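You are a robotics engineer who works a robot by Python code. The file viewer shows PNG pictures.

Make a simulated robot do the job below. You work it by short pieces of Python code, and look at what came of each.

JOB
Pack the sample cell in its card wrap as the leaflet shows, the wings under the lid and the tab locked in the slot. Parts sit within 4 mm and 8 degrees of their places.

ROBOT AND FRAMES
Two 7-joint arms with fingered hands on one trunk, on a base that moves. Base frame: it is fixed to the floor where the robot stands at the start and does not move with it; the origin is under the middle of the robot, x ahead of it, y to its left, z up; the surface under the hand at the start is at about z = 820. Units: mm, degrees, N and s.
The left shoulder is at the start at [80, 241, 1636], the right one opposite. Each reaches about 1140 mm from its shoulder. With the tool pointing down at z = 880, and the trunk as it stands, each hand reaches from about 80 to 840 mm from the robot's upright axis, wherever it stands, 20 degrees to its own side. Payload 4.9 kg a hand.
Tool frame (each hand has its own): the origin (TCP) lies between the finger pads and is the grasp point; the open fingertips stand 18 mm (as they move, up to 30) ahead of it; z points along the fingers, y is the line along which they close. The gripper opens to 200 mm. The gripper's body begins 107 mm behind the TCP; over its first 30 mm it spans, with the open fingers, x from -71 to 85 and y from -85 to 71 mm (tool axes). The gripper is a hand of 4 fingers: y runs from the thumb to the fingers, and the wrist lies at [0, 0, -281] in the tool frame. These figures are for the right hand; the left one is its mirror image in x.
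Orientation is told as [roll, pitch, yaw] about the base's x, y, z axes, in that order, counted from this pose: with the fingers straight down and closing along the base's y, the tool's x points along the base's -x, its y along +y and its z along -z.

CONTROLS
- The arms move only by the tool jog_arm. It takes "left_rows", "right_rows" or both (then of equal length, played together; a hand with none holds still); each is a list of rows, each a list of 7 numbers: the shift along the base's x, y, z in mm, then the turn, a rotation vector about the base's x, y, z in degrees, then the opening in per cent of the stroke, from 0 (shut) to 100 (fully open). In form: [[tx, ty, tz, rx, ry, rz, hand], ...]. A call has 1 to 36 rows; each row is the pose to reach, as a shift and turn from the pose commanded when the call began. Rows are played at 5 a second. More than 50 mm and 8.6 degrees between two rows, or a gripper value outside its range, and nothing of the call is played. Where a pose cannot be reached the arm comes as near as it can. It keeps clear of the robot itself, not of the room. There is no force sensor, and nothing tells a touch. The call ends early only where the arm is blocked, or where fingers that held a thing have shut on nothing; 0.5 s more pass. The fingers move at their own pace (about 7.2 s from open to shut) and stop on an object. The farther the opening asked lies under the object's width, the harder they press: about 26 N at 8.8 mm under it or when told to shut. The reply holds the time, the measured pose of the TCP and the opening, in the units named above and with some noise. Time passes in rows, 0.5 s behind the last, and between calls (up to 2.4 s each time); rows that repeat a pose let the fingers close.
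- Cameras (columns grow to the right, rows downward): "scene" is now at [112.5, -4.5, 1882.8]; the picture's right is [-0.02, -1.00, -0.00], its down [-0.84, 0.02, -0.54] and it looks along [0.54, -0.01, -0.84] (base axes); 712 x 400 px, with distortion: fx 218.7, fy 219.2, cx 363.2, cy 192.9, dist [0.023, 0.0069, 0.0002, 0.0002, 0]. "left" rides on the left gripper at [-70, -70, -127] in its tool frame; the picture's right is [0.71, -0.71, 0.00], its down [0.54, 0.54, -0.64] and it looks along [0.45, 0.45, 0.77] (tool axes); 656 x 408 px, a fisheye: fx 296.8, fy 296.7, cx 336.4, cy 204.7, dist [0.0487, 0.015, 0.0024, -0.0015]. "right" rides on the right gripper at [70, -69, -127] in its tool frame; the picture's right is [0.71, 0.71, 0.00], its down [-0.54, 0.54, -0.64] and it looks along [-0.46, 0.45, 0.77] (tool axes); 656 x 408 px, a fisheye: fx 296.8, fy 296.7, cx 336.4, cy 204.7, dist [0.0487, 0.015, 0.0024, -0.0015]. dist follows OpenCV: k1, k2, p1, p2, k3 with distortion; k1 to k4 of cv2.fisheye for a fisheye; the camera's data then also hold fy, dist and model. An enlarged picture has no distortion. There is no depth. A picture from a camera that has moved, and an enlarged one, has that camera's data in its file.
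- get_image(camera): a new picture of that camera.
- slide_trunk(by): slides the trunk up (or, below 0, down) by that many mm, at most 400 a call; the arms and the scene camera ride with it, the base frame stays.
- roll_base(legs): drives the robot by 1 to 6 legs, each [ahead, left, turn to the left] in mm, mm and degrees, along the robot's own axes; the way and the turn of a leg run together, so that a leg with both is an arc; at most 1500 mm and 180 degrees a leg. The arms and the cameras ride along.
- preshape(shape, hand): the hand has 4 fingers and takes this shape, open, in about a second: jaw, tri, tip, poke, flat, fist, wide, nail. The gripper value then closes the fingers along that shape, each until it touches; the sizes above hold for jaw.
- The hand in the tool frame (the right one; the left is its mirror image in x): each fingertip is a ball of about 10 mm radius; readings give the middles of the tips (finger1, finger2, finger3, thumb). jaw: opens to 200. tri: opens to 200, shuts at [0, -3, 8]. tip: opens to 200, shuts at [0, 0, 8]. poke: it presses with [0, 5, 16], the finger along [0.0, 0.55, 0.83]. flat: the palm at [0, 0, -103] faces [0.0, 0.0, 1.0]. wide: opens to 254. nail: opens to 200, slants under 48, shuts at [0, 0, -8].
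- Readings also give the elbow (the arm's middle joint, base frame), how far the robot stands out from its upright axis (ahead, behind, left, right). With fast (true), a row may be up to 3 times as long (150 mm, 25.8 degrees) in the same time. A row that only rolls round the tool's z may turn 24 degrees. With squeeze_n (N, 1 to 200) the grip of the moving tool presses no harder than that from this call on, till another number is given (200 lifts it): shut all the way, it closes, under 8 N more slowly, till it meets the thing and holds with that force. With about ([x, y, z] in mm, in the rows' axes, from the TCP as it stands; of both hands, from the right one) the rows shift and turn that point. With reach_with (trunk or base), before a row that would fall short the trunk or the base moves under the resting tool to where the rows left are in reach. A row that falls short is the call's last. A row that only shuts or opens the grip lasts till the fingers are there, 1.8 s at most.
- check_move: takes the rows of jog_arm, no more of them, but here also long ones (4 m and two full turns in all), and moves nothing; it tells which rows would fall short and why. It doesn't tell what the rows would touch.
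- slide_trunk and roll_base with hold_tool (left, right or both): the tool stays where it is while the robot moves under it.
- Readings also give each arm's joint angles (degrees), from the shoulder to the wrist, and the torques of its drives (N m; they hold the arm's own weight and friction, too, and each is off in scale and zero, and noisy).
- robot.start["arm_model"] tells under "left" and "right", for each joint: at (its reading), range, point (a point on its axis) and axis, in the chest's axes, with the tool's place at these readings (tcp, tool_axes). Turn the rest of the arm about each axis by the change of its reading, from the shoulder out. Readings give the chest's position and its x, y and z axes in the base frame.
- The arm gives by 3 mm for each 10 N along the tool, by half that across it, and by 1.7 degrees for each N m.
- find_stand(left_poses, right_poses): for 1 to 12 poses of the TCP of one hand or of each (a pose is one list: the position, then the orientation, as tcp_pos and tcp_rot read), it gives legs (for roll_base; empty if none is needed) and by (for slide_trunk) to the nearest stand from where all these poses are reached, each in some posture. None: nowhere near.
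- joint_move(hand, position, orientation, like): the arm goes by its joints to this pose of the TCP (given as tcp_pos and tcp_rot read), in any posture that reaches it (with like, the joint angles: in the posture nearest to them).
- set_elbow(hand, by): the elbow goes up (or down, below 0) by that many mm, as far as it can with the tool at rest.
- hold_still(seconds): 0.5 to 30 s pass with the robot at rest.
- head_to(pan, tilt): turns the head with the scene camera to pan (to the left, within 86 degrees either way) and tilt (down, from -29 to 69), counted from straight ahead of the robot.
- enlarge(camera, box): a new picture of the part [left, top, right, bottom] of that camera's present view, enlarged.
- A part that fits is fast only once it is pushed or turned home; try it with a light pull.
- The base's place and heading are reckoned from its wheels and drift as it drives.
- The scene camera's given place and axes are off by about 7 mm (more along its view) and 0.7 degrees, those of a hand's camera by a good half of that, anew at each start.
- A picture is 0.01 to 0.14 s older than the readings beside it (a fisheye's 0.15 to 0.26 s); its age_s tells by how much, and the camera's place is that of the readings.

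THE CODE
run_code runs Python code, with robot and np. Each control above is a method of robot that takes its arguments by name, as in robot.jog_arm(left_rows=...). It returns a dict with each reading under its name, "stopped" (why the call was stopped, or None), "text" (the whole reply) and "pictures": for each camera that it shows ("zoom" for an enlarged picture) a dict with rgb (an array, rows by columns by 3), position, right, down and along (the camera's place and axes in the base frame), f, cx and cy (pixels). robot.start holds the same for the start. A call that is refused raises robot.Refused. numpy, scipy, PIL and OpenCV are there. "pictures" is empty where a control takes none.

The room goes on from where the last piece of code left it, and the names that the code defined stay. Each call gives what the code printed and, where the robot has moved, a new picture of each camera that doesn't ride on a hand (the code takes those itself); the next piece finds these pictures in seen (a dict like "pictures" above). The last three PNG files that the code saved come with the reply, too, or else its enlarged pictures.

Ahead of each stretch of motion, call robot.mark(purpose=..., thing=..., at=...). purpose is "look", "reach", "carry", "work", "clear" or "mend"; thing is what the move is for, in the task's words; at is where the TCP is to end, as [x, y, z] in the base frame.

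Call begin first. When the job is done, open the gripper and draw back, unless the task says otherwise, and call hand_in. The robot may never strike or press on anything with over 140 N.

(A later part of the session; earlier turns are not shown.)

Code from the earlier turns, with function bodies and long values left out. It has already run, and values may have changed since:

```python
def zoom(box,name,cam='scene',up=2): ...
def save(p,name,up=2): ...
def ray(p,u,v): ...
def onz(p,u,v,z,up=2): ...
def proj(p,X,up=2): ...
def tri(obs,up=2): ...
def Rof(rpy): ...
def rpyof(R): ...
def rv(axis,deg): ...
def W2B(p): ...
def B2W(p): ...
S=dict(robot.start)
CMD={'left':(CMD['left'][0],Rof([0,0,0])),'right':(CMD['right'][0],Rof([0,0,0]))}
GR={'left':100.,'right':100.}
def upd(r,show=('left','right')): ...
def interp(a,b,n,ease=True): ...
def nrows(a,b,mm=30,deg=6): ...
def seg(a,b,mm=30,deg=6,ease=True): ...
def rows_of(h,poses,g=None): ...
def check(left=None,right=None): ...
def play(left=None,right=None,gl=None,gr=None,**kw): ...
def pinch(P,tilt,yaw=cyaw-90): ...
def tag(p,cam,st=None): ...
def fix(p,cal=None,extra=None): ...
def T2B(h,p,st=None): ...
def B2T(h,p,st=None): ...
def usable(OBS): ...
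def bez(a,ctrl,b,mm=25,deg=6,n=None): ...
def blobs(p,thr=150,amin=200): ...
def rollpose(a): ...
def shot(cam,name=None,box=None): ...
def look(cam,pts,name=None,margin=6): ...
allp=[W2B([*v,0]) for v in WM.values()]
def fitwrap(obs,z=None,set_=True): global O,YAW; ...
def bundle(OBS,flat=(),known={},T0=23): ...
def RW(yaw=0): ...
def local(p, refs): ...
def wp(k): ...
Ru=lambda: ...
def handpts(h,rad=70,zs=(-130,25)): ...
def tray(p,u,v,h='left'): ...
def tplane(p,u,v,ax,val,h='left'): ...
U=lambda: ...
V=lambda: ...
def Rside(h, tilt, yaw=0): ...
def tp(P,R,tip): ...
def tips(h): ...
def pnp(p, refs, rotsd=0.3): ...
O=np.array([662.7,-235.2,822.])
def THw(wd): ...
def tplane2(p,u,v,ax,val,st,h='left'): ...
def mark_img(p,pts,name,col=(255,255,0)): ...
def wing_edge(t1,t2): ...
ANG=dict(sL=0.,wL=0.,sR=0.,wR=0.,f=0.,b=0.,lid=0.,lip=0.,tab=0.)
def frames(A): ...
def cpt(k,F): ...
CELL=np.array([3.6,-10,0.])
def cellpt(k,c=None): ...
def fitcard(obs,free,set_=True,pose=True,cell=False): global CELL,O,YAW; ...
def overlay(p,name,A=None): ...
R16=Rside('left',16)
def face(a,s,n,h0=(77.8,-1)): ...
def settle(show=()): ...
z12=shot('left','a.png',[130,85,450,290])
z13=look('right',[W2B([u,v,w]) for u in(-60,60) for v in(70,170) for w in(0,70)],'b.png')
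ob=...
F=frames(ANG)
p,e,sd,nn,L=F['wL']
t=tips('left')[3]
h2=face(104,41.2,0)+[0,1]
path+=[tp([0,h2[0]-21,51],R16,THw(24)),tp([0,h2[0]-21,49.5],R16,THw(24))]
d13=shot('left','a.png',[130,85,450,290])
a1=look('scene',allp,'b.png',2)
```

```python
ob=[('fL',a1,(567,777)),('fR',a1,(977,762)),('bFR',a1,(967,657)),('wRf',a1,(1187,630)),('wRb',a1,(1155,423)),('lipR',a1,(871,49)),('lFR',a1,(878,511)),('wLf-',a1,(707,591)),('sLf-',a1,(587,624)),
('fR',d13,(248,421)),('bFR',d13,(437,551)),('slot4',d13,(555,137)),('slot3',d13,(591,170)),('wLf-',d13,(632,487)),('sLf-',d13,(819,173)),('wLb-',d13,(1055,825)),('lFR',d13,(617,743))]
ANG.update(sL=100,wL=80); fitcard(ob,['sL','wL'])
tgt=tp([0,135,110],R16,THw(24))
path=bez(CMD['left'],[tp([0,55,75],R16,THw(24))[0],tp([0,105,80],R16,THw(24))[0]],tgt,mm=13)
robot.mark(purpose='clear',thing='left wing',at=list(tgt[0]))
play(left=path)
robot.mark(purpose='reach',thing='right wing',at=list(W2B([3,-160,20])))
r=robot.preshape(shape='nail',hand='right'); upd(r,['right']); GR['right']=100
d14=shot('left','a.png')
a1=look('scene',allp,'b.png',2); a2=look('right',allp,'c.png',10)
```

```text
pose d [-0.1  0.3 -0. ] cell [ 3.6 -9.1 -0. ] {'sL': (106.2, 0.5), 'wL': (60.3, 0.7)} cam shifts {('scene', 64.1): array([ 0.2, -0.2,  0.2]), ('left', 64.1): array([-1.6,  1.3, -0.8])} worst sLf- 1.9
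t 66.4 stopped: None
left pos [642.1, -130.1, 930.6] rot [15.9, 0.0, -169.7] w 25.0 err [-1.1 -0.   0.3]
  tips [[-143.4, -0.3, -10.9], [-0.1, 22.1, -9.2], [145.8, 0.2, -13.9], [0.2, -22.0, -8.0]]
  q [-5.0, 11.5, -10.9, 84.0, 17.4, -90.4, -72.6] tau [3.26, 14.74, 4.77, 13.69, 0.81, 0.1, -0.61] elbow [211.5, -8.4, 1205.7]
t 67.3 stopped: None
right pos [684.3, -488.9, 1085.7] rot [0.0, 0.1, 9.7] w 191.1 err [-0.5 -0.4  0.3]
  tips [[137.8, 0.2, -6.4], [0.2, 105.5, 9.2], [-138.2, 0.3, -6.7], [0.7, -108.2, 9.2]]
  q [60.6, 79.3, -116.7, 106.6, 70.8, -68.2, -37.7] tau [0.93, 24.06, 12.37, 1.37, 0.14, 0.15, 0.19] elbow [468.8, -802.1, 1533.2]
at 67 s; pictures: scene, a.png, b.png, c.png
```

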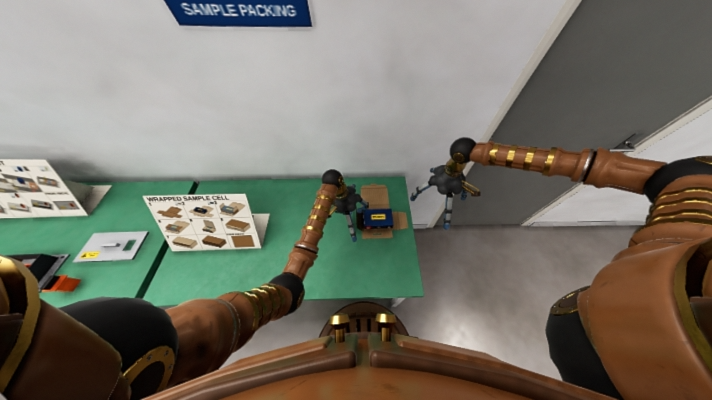

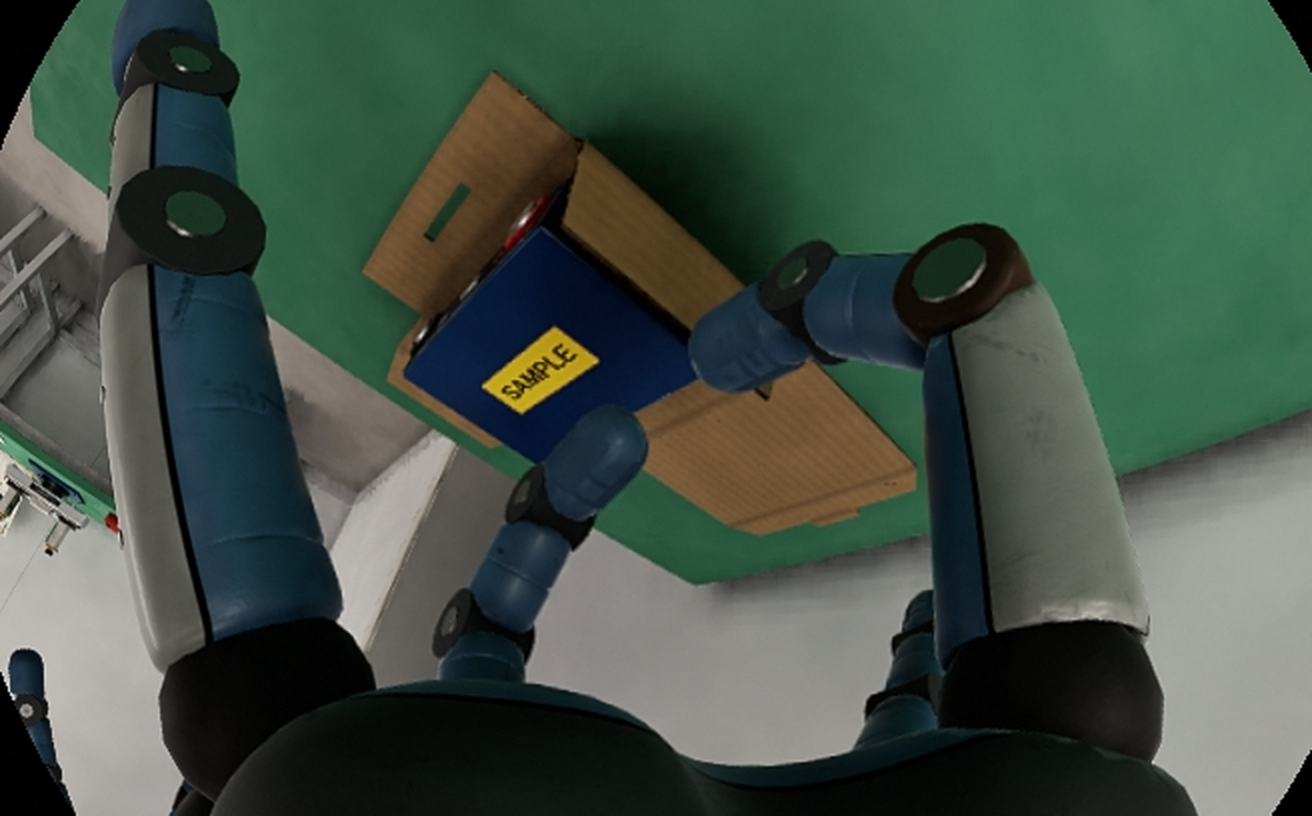

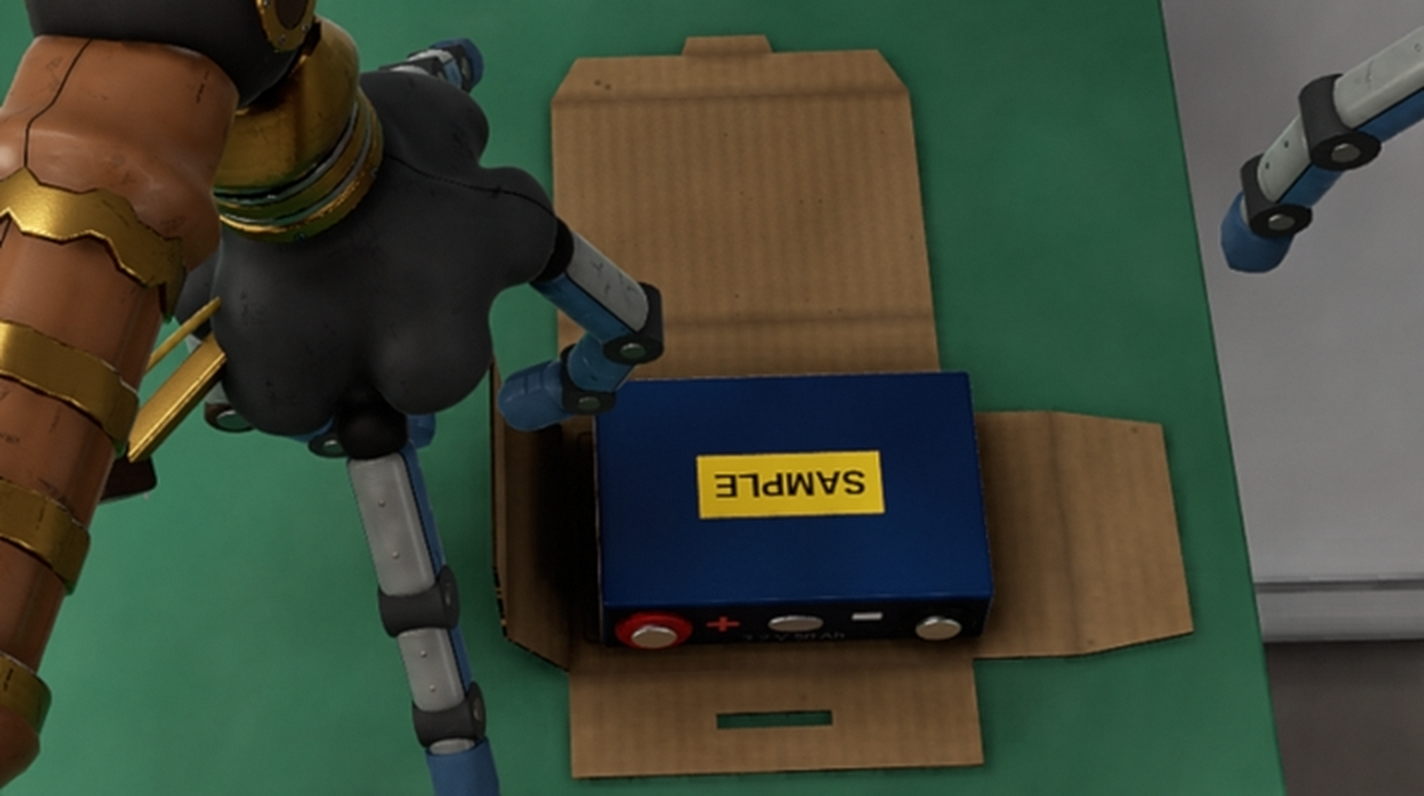

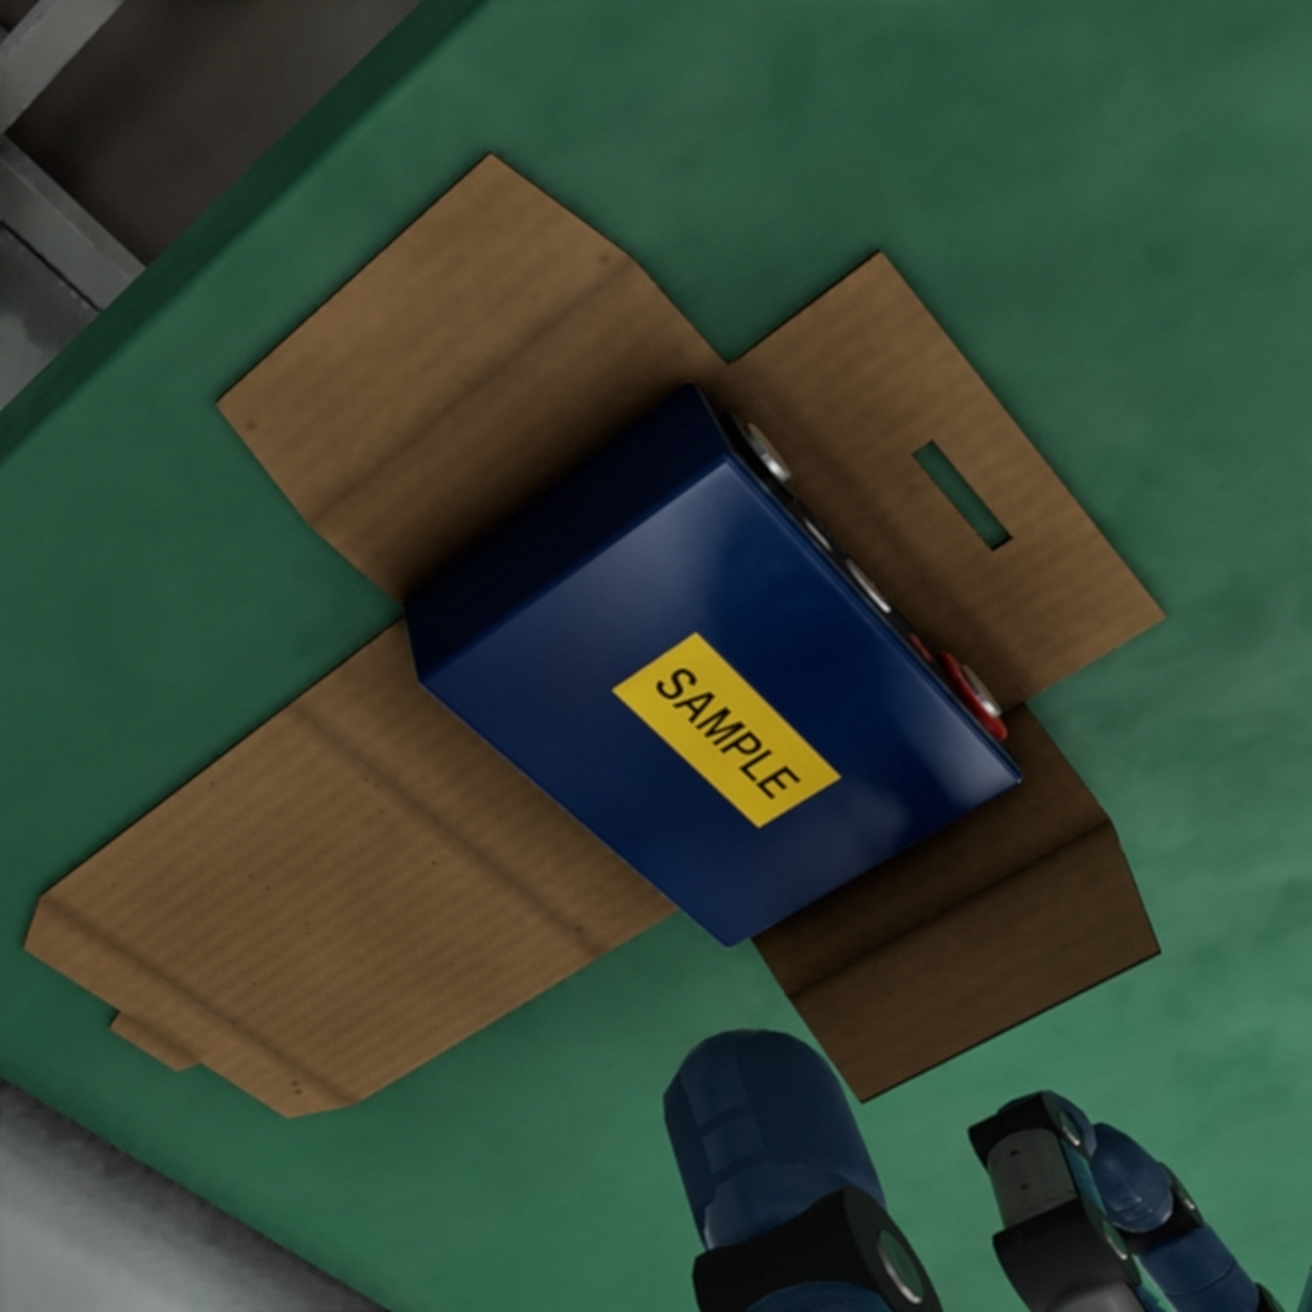

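```python
ob=[('fL',a1,(572,778)),('fR',a1,(984,763)),('wRf',a1,(1194,631)),('wRb',a1,(1162,424)),('lipL',a1,(576,59)),('lipR',a1,(877,49)),('wLf.',a1,(496,568)),('sLf.',a1,(506,638)),
('wRf',a2,(490,153)),('wRb',a2,(215,403)),('fR',a2,(880,251)),('fL',a2,(1167,616)),('lipL',a2,(290,1119)),('wLf',a2,(1160,951)),('wLb',a2,(861,1102)),('sLf',a2,(1111,823)),('lFR',a2,(696,632)),('lFL',a2,(841,777)),('lBL',a2,(759,828)),('lBR',a2,(611,690)),
('fL',d14,(493,72)),('fR',d14,(362,272)),('wLf.',d14,(560,223)),('wLb.',d14,(768,401)),('sLf.',d14,(582,140)),('lFL',d14,(556,326)),('lBR',d14,(522,414))]
ANG.update(sL=60,wL=30); fitcard(ob,['sL','wL'],cell=True)
```

```text
pose d [ 0.  -0.1  0.1] cell [ 3.9 -9.9 -0.3] {'sL': (56.8, 0.7), 'wL': (29.7, 1.1)} cam shifts {('scene', 67.3): array([-0. , -0.1,  0.1]), ('right', 67.3): array([0.3, 0. , 0.5]), ('left', 67.3): array([-0.2,  0.8, -0.1])} worst sLf 2.6
at 67 s; pictures: none, as the robot has not moved
```

```python
from scipy.optimize import fsolve
MCP=np.array([55.,-120]); LL=(72.,41.,26.)
def dvec(a): return np.array([np.sin(a),np.cos(a)])
from functools import lru_cache
@lru_cache(None)
def finger(r,z,slant=None):
    T=np.array([r,z],float)
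    if slant is None:
        if np.linalg.norm(T-MCP)>=sum(LL)-.05:
            d=(T-MCP)/sum(LL); return [MCP,MCP+d*LL[0],MCP+d*(LL[0]+LL[1]),T]
        a,b=fsolve(lambda x:MCP+LL[0]*dvec(x[0])+LL[1]*dvec(x[0]-x[1])+LL[2]*dvec(x[0]-1.7*x[1])-T,[.6,.6]); P=MCP+LL[0]*dvec(a)
        return [MCP,P,P+LL[1]*dvec(a-b),T]
    D=T-LL[2]*dvec(-np.radians(slant)); v=D-MCP; d=np.linalg.norm(v); a=np.arctan2(v[0],v[1])+np.arccos(np.clip((LL[0]**2+d*d-LL[1]**2)/(2*LL[0]*d),-1,1))
    return [MCP,MCP+LL[0]*dvec(a),D,T]
@lru_cache(None)
def handmodel(h,shape,wd):
    s=1 if h=='right' else -1; r=wd/2+10
    dirs={'f1':(s,0),'f2':(0,1),'f3':(-s,0),'th':(0,-1)}
    sp=finger(145,-12)
    cfg={'jaw':dict.fromkeys(dirs,finger(r,8) if r<=110 else finger(r,8-(r-110)*.6)),'tip':dict(f1=sp,f3=sp,f2=finger(r,8),th=finger(r,8)),
         'nail':dict(f1=sp,f3=sp,f2=finger(min(r,34),-8,70),th=finger(min(r,34),-8,70)),'poke':dict(f1=finger(32,-35),f2=finger(33,-35),f3=finger(32,-35),th=finger(-2,6))}[shape if not(shape=='nail' and wd>50) else 'tip']
    P=[];Rr=[];N=[]
    for k,d in dirs.items():
        J=[np.array([d[0]*j[0],d[1]*j[0],j[1]]) for j in cfg[k]]
        for i,(nm,rad,n) in enumerate((('prox',14.5 if k=='th' else 13,8),('mid',11.5,7),('dist',10.5,4))):
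            for t in np.linspace(0,1,n+1)[:-1]: P.append(J[i]+(J[i+1]-J[i])*t); Rr.append(rad); N.append(k+'.'+nm)
        P.append(J[3]); Rr.append(10); N.append(k+'.tip')
    for a in np.radians(np.arange(0,360,30)):
        for z in(-128,-148): P.append([50*np.cos(a),50*np.sin(a),z]); Rr.append(21); N.append('body')
    for z,rad in((-145,42),(-180,36),(-210,30),(-245,28),(-281,38)): P.append([0,0,z]); Rr.append(rad); N.append('wrist')
    P.append([s*75,-75,-136]); Rr.append(18); N.append('cam')
    return np.array(P,float),np.array(Rr,float),np.array(N)
def handW(h,pose,shape,wd):
    P,Rr,N=handmodel(h,shape,round(wd)); return (P@pose[1].T+pose[0]-O)@Ru(),Rr,N
HW={'sL':53,'sR':53,'wL':49,'wR':49,'f':77.1,'b':77.4,'lid':77.5,'lip':72,'tab':19}
def boxd(Q,half): 
    q=np.abs(Q)-half; return np.linalg.norm(np.maximum(q,0),axis=1)+np.minimum(q.max(1),0)
WALLB=W2B([296,0,0]); WALLN=rv([0,0,1],9.9)@np.array([1.,0,0])
def gaps(h,pose,shape,wd,A=None,other=None):
    P,Rr,N=handW(h,pose,shape,wd); F=frames(A or ANG)
    D={'table':P[:,2]+2,'wall':(WALLB-(P@Ru().T+O))@WALLN,'cell':boxd(P-[CELL[0]-2,CELL[1],20],np.array([49.5,73.5,20]))}
    for k,hw in HW.items():
        p,e,sd,nn,L=F[k]; D[k]=boxd((P-p-e*L/2)@np.stack([e,sd,nn],1),np.array([L/2,hw,1]))
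    if other is not None:
        P2,R2,_=handW(*other); D['otherhand']=(np.linalg.norm(P[:,None]-P2[None],axis=2)-R2).min(1)
    return {(n,k):float((d-Rr)[N==n].min()) for k,d in D.items() for n in set(N)}
def report(h,path,shape,wd,A=None,other=None,lim=5):
    out={}
    for i,p in enumerate(path):
        g=gaps(h,p,shape,wd[i] if hasattr(wd,'__len__') else wd,A[i] if isinstance(A,list) else A,other[i] if isinstance(other,list) else other)
        for k,v in g.items():
            if v<(lim if k[1] not in('wall','otherhand') else lim+15) and (k not in out or v<out[k][0]): out[k]=(round(v,1),i)
    print(h,'; '.join(f'{k[0]}-{k[1]} {v[0]}@{v[1]}' for k,v in sorted(out.items(),key=lambda x:x[1])))
print(finger(31,-8,70),finger(32,-35),finger(-2,6))
Lh=lambda:('left',CMD['left'],'nail',24)
for tilt in(4,6,8):
  for wd in(16,24,40):
    print(tilt,wd,end=' '); g=gaps('right',tp([3.6,-190,8],Rside('right',tilt),THw(wd)),'nail',wd); print(190-83.4-min(v for k,v in g.items() if k[1]=='cell'),g[('f2.tip','wR')])
```

```text
[array([  55., -120.]), array([ 77.3, -51.6]), array([ 55.4, -16.9]), array([31., -8.])] [array([  55., -120.]), array([ 88.3, -56.2]), array([ 57.4, -29.3]), array([ 32., -35.])] [array([  55., -120.]), array([ 19.5, -57.4]), array([  4.8, -19.1]), array([-2.,  6.])]
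4 16 90.07232210371319 0.4254279445113962
4 24 95.39642153131167 0.9834797344643658
4 40 106.17991445175704 2.099583314370305
6 16 87.08002367605327 1.684478180752306
6 24 92.49715302284696 2.52070588689355
6 40 103.7735911421391 4.193161299175811
8 16 84.19633600517157 2.939039447880189
8 24 89.6545268942637 4.052424255560707
8 40 100.90182644433783 6.279193870921741
at 67 s; pictures: none, as the robot has not moved
```

```python
R6r=Rside('right',6)
tgt=tp([3.9,-195,13],R6r,THw(40))
path=interp(CMD['right'],tgt,30)
wds=[max(40,200-5.55*(i)) for i in range(30)]
report('right',path,'nail',wds,other=Lh())
robot.mark(purpose='reach',thing='right wing',at=list(tgt[0]))
if check(right=path):
    play(right=path,gr=20,squeeze_n=5); settle(['right']); print(tips('right'))
    BOXR=[656-440,80,656-150,320]
    e1=shot('right','a.png',BOXR); a1=look('scene',allp,'b.png',2)
```

```text
right th.tip-table 4.8@26
every row is in reach
right fingertips at the last pose, as now bent (base frame): [[557.0, -426.0, 840.0], [675.0, -292.0, 835.0], [833.0, -375.0, 840.0], [714.0, -505.0, 812.0]]
t 74.5 stopped: None
right pos [694.1, -397.8, 830.5] rot [6.1, 0.3, 10.3] w 39.5 err [-2.7  2.6  0.4]
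  tips [[145.8, 0.3, -13.0], [-0.1, 28.8, -8.4], [-145.8, 0.7, -12.3], [-0.3, -30.7, -7.9]]
  q [45.6, 55.9, -120.1, 70.8, 67.1, -50.7, -50.1] tau [0.77, 23.34, 9.45, 1.9, 0.23, 0.27, 0.08] elbow [473.2, -665.7, 1367.8]
t 75.0 stopped: None
right pos [694.2, -398.1, 830.4] rot [6.1, 0.3, 10.3] w 39.5 err [-2.6  2.3  0.3]
  tips [[145.8, 0.3, -13.0], [-0.1, 28.8, -8.4], [-145.8, 0.7, -12.3], [-0.3, -30.7, -7.9]]
  q [45.6, 55.9, -120.1, 70.8, 67.1, -50.7, -50.2] tau [1.12, 22.24, 9.2, 2.24, 0.32, 0.3, 0.17] elbow [473.2, -665.7, 1367.8]
[array([-143.9, -162.1,   22.1]), array([   2. , -133.6,   19.8]), array([ 147.6, -162.3,   19.9]), array([   2. , -192.7,   13. ])]
at 75 s; pictures: scene, a.png, b.png
```

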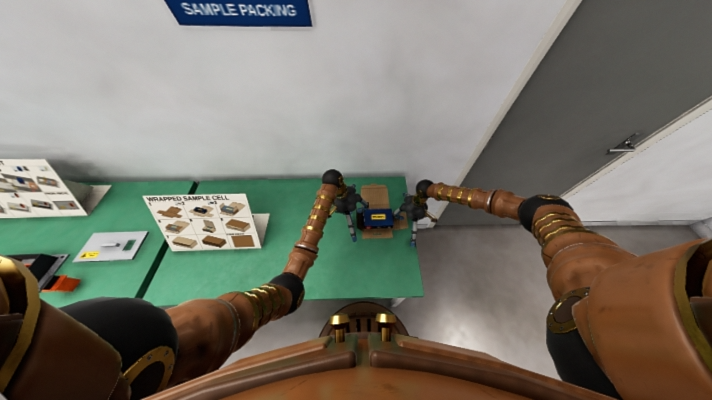

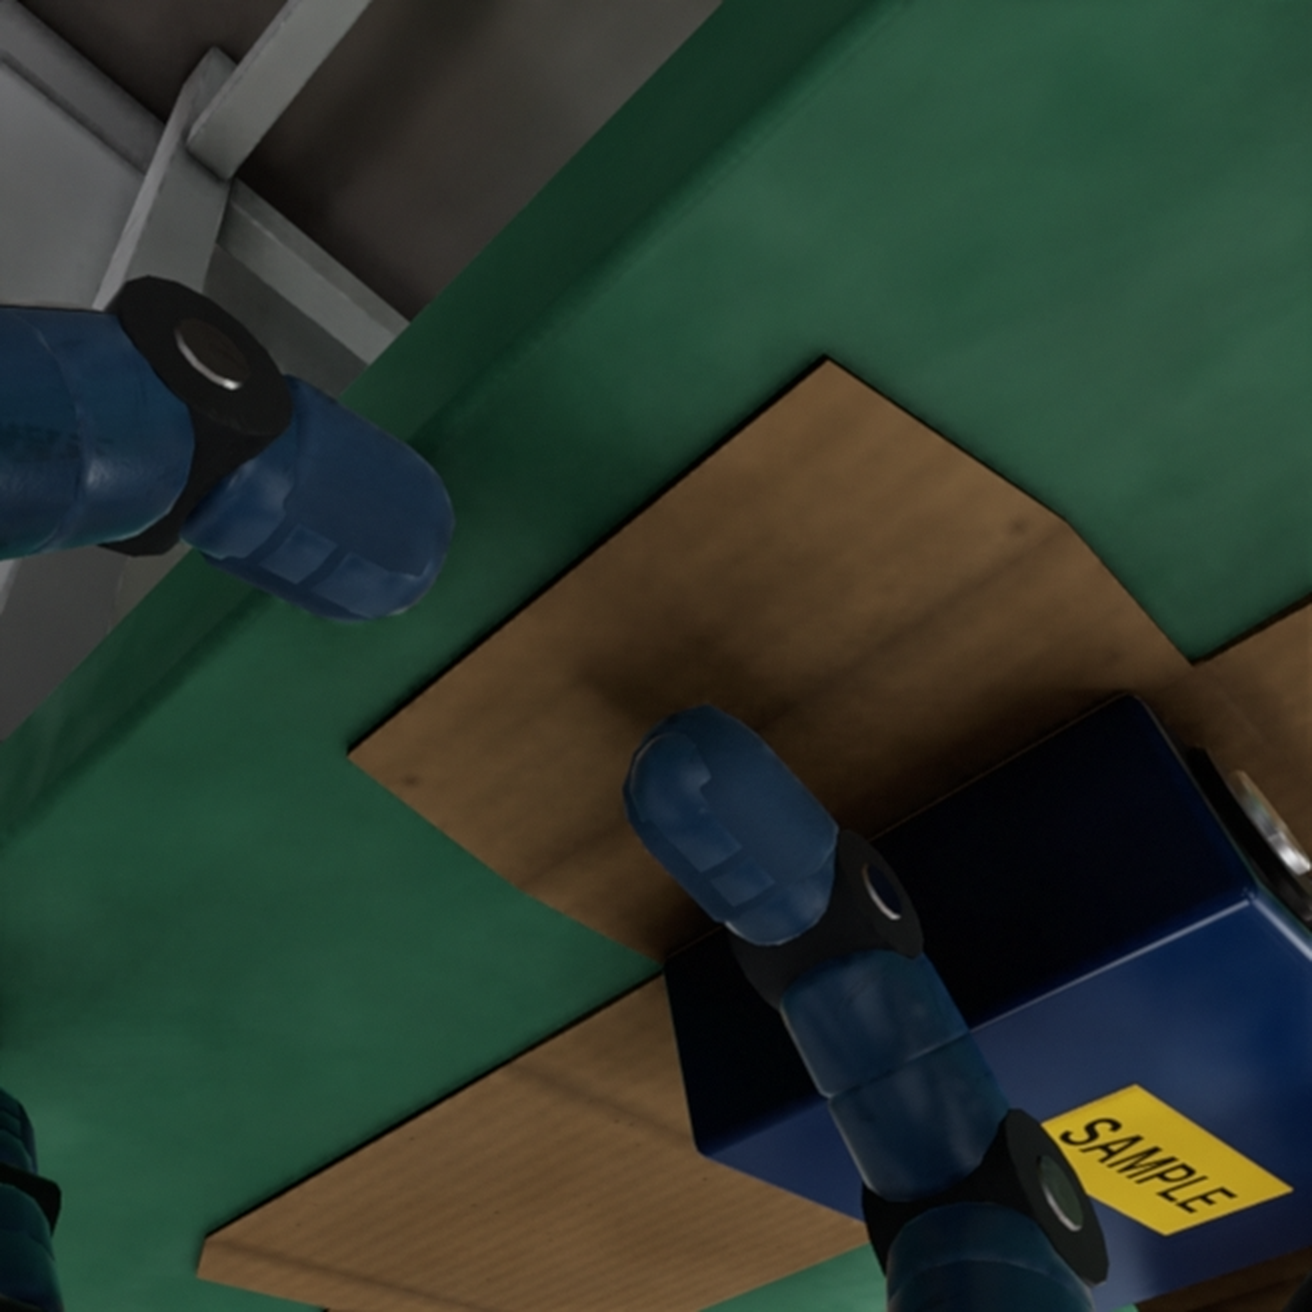

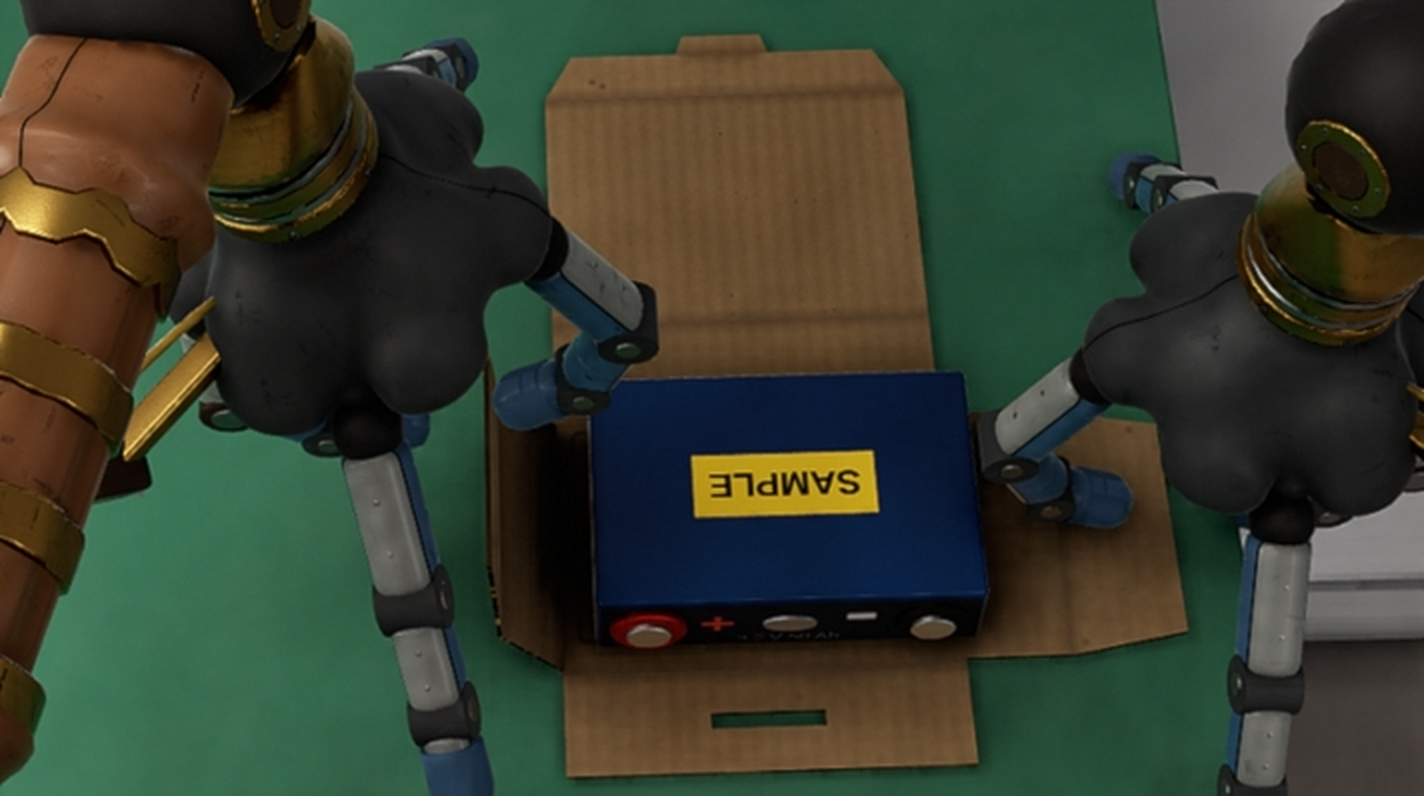

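```python
x=pnp(e1,[('wRf',(827,360)),('wRb',(346,757)),('bFR',(1192,667)),('sRf',(1067,519)),('lidR',(205,1241)),('lipR',(196,1277)),(cellpt('lFR'),(1135,1085)),(cellpt('lFL'),(1293,1191)),(cellpt('lBL'),(1167,1236))])
CMD['right']=(CMD['right'][0]+[-2.6,2.4,.3],CMD['right'][1])
print('DIP pins',tplane(e1,213,350,0,11.5,'right'),tplane(e1,884,889,0,11.5,'right'),tplane(e1,1063,1190,0,13,'right'))
tgt=tp([3.9+x[0],-181,11.5],R6r,THw(40))
robot.mark(purpose='mend',thing='sample cell',at=list(tgt[0]))
play(right=seg(CMD['right'],tgt,mm=3)); settle(); print(tips('right'))
e2=shot('right','a.png',BOXR); a1=look('scene',allp,'b.png',2)
```

```text
wrap offset [-0.16  1.5   0.01 -0.25 -0.16 -0.11] maxres px 1.653985303985337
DIP pins [ 11.5 -57.1 -20.2] [ 11.5  50.8 -20.1] [ 13.   72.  -54.4]
t 76.1 stopped: None
right pos [695.7, -388.1, 829.1] rot [6.1, 0.3, 10.3] w 39.3 err [ 1.6 -1.4  0.5]
  tips [[145.8, 0.3, -13.0], [-0.1, 28.8, -8.4], [-145.8, 0.7, -12.3], [-0.3, -30.7, -7.9]]
  q [44.4, 55.4, -119.5, 70.2, 66.8, -50.9, -49.6] tau [0.99, 22.35, 9.5, 2.7, 0.51, 0.46, 0.03] elbow [474.2, -660.4, 1364.9]
t 76.6 stopped: None
[array([-140.8, -152.6,   20.8]), array([   5.2, -124. ,   18.6]), array([ 150.8, -152.7,   18.6]), array([   5.2, -183.1,   11.6])]
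at 77 s; pictures: scene, a.png, b.png
```

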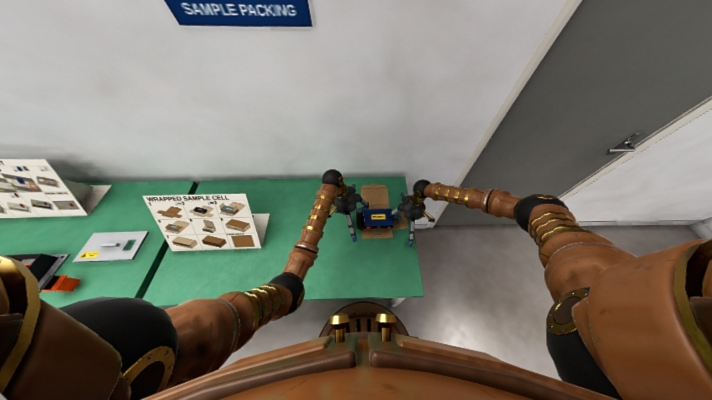

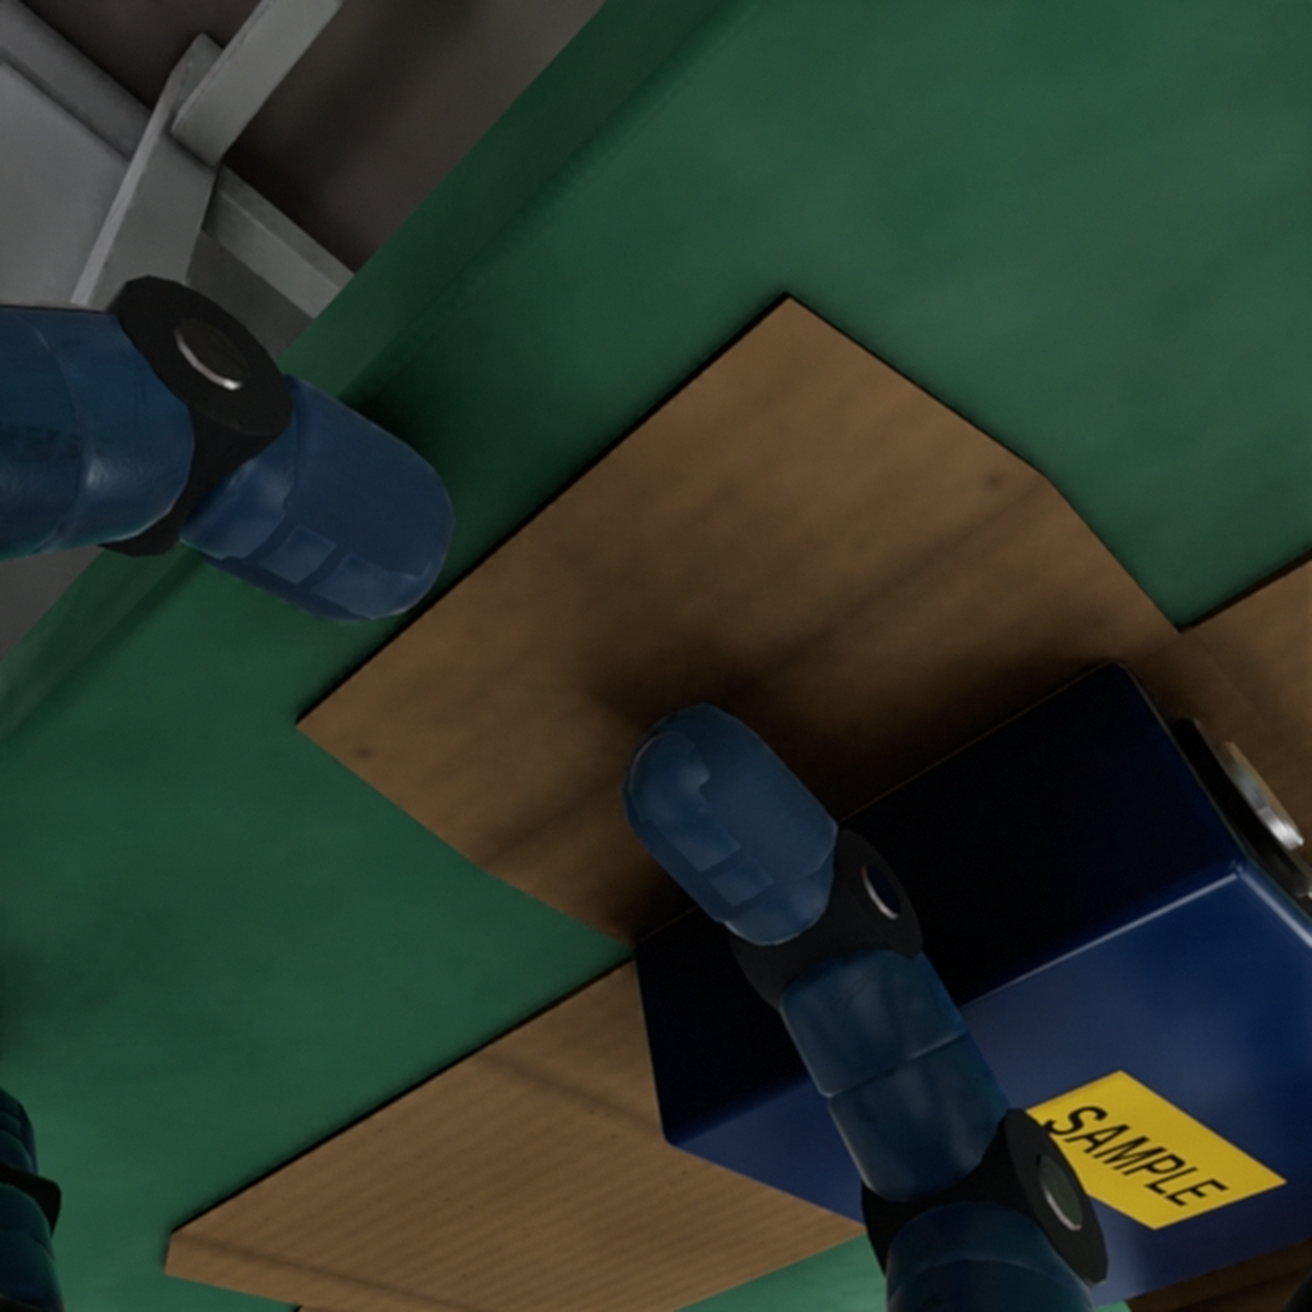

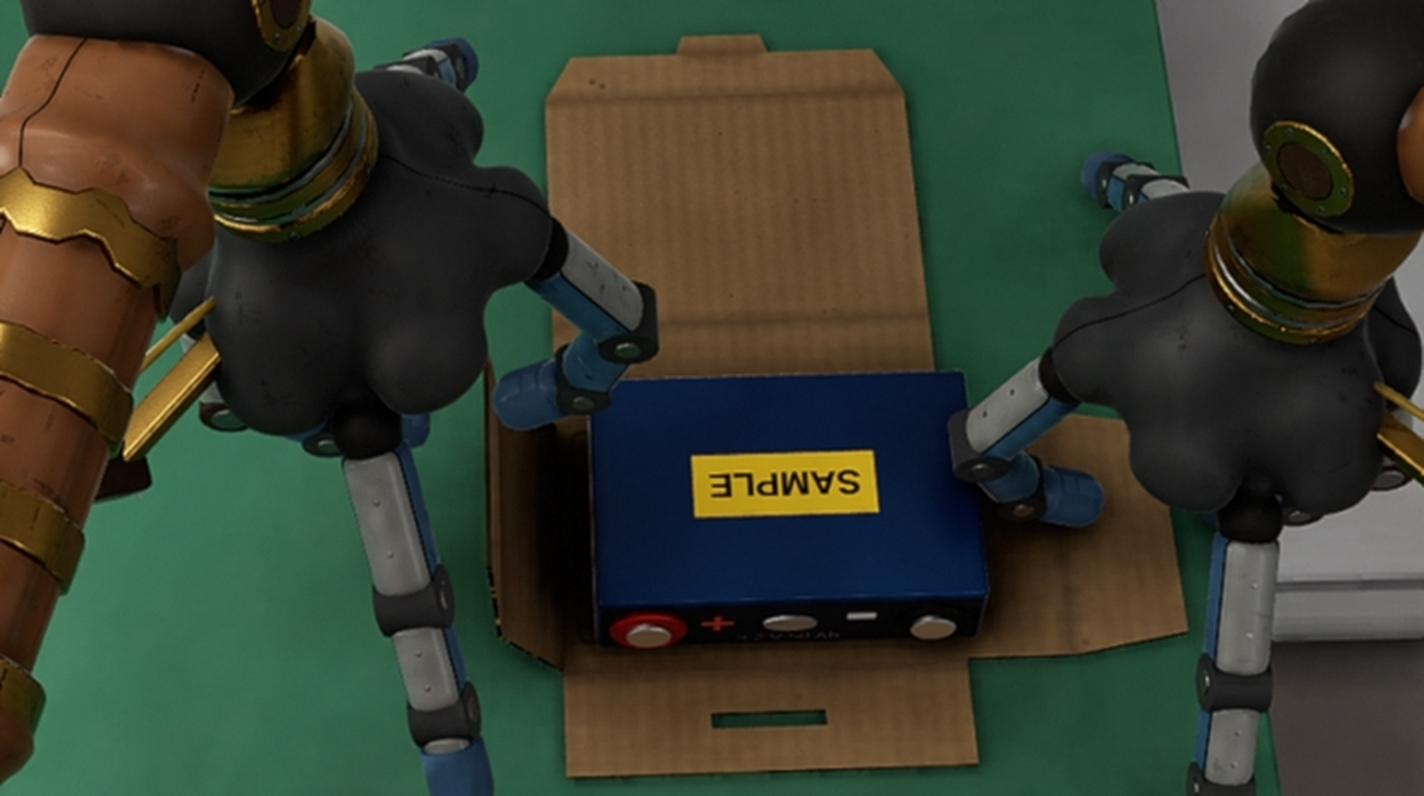

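```python
CMD['right']=(CMD['right'][0]+[1.2,-1.1,0],CMD['right'][1])
tgt=tp([3.9,-173,11.5],R6r,THw(40))
play(right=seg(CMD['right'],tgt,mm=2.5)); settle(); print(tips('right'))
SB=[322,180,432,243]
e2=shot('right','a.png',BOXR); a1=shot('scene','b.png',SB)
```

```text
t 77.9 stopped: None
right pos [691.3, -379.8, 830.2] rot [6.6, 0.3, 10.3] w 40.3 err [-1.5 -1.   1.6]
  tips [[145.8, 0.3, -13.0], [-0.3, 28.2, -9.5], [-145.8, 0.7, -12.3], [-0.3, -30.7, -7.9]]
  q [44.1, 55.2, -119.2, 70.6, 66.5, -51.0, -48.9] tau [-1.75, 19.95, 9.29, 4.52, 1.0, 1.1, 0.05] elbow [474.7, -660.6, 1363.3]
t 78.4 stopped: None
[array([-143.5, -143.7,   21.9]), array([   3.6, -114. ,   19.8]), array([ 148.1, -143.9,   19.7]), array([   2.5, -174.2,   12.5])]
at 78 s; pictures: scene, a.png, b.png
```

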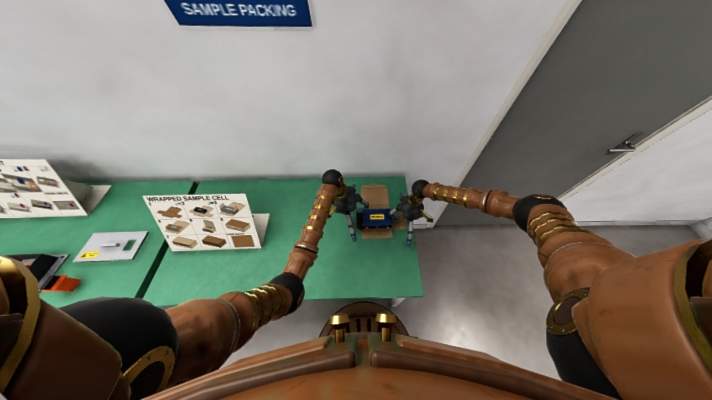

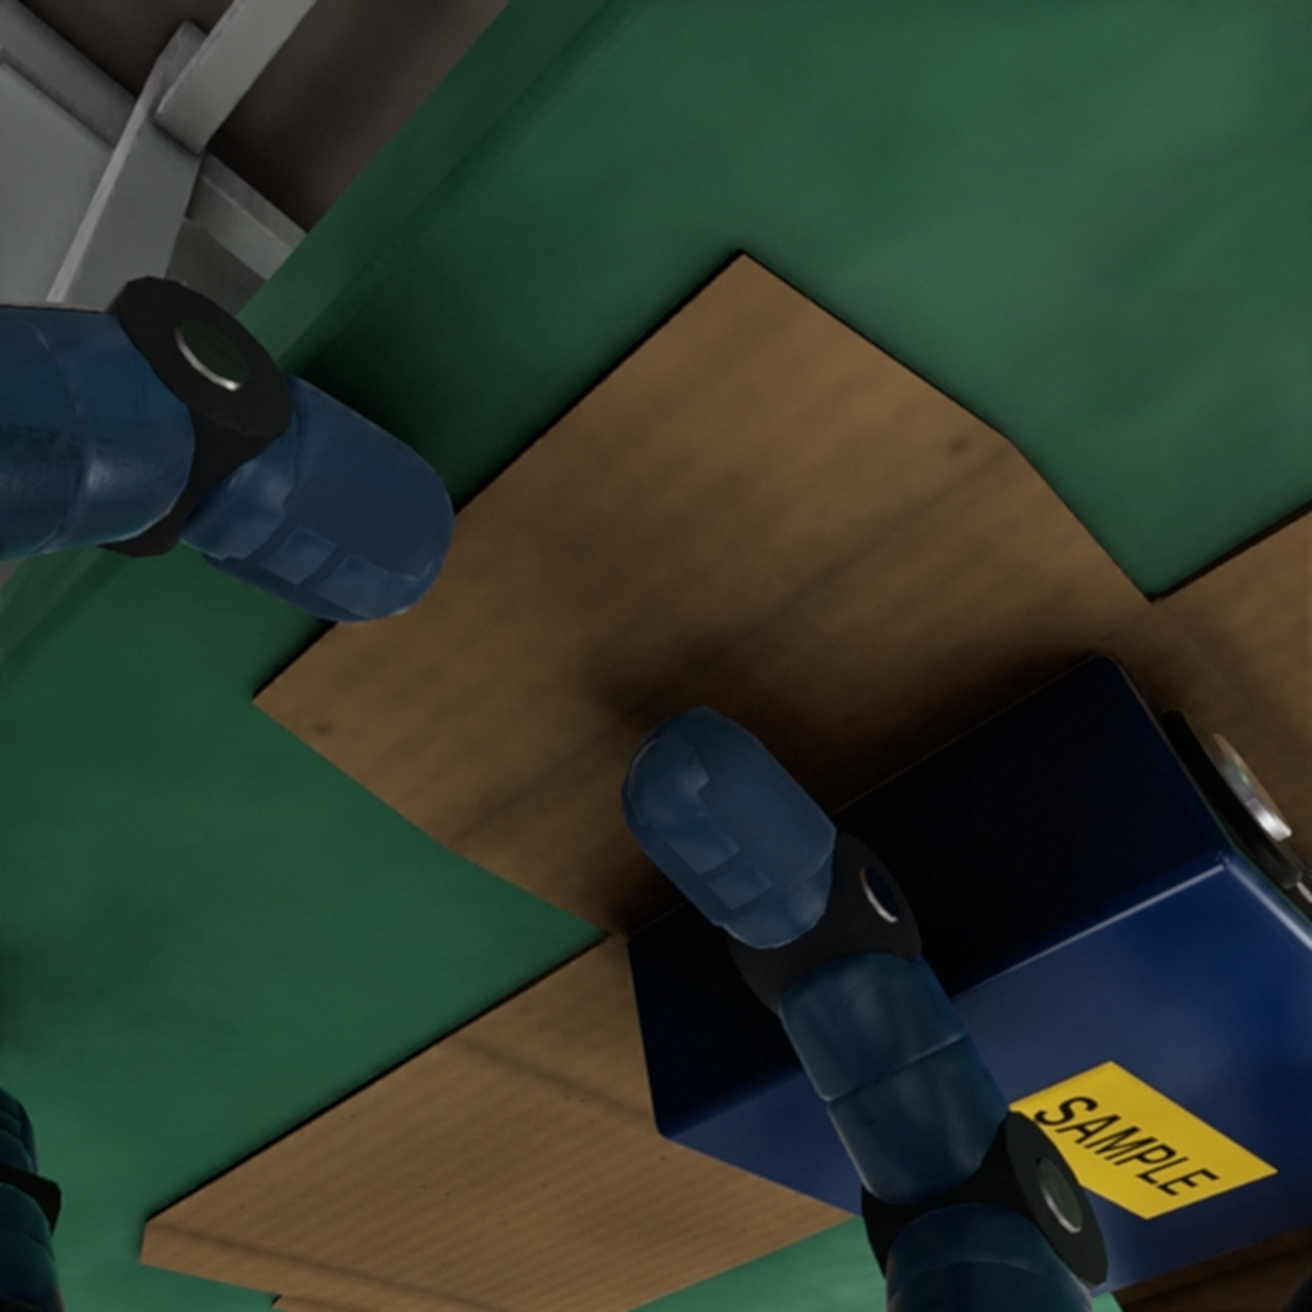

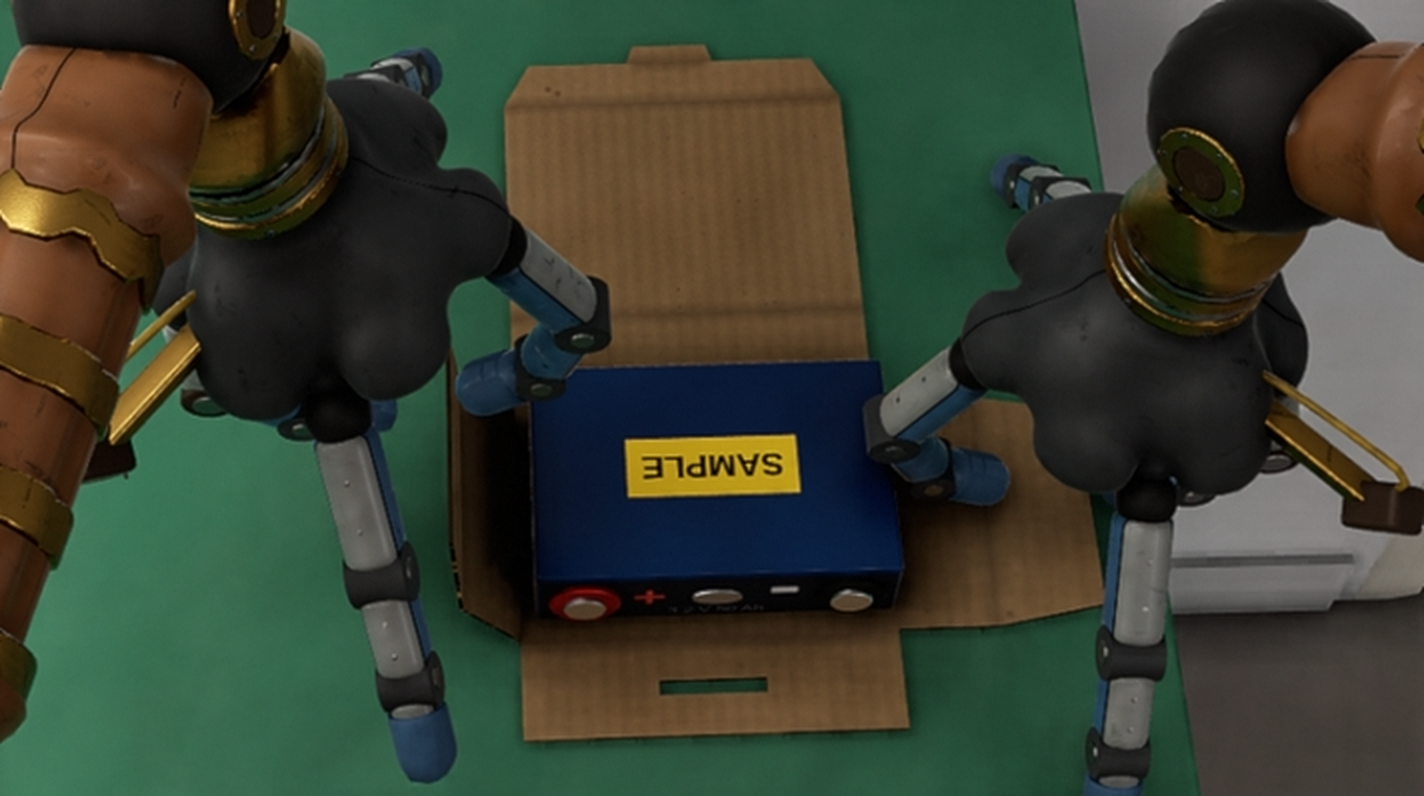

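```python
ob=[('fL',a1,(524,741)),('fR',a1,(910,728)),('bFR',a1,(901,629)),('lipL',a1,(528,66)),('lipR',a1,(811,58)),('lBL',a1,(625,439)),('lBR',a1,(796,434)),('lFR',a1,(801,491)),('lFL',a1,(628,498)),
('wRf',e2,(742,255)),('wRb',e2,(251,701)),('bFR',e2,(1151,604)),('lipR',e2,(139,1262)),('lFR',e2,(1110,1061)),('lFL',e2,(1278,1171)),('lBL',e2,(1144,1219))]
fitcard(ob,[],cell=True)
```

```text
pose d [ 0.1  0.7 -0.1] cell [ 3.9 -3.2 -0.2] {} cam shifts {('scene', 78.4): array([-0. , -0.1,  0. ]), ('right', 78.4): array([0.1, 0.6, 0. ])} worst lBL 1.5
at 78 s; pictures: none, as the robot has not moved
```

```python
R6r=Rside('right',6)
p1=tp([3.9,-170.2,11.5],R6r,THw(40)); play(right=interp(CMD['right'],p1,2))
p2=tp([3,-177,11],R6r,THw(20)); p3=tp([3,-175.5,6.3],R6r,THw(20))
path=interp(p1,p2,6)+interp(p2,p3,3)
robot.mark(purpose='reach',thing='right wing',at=list(p3[0]))
play(right=path,gr=[18,15.5,13,11,10,10,10,10,10]); settle(['right']); print(tips('right'))
e3=shot('right',None,BOXR); mark_img(e3,[(T2B('right',t),10) for t in S['right_fingertips']],'a.png'); a1=shot('scene','b.png',SB)
```

```text
t 79.2 stopped: None
right pos [693.0, -376.2, 830.2] rot [6.7, 0.2, 10.2] w 40.2 err [ 1.  -0.8  1.6]
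  tips [[145.8, 0.3, -13.0], [0.6, 29.4, -7.9], [-145.8, 0.7, -12.3], [-0.3, -30.7, -7.9]]
  q [43.9, 55.1, -119.0, 70.5, 66.5, -51.0, -48.8] tau [-1.78, 19.02, 9.26, 4.56, 0.88, 1.17, 0.09] elbow [476.2, -655.5, 1364.5]
t 81.4 stopped: None
right pos [693.2, -390.9, 822.8] rot [6.2, 0.2, 10.2] w 19.8 err [-0.7 -0.3  0.4]
  tips [[144.2, 0.3, -13.1], [0.4, 19.1, -7.9], [-143.3, 0.3, -11.7], [-0.2, -19.2, -8.1]]
  q [44.7, 54.7, -119.3, 69.5, 66.5, -50.7, -50.2] tau [1.21, 23.36, 8.87, 1.71, 0.37, 0.18, 0.2] elbow [474.8, -661.0, 1358.7]
t 81.9 stopped: None
right pos [693.3, -390.8, 823.0] rot [6.1, 0.2, 10.2] w 19.8 err [-0.6 -0.2  0.6]
  tips [[146.3, 0.5, -13.9], [0.4, 19.1, -7.9], [-146.2, -0.3, -13.1], [-0.2, -19.2, -8.1]]
  q [44.6, 54.7, -119.3, 69.5, 66.5, -50.7, -50.2] tau [0.75, 22.89, 8.7, 1.54, 0.15, 0.25, 0.06] elbow [471.4, -658.9, 1360.5]
[array([-143.9, -155.4,   15.4]), array([   2.1, -136.5,   10.9]), array([ 148.6, -156.6,   13.5]), array([   2.6, -174.6,    7. ])]
at 82 s; pictures: scene, a.png, b.png
```

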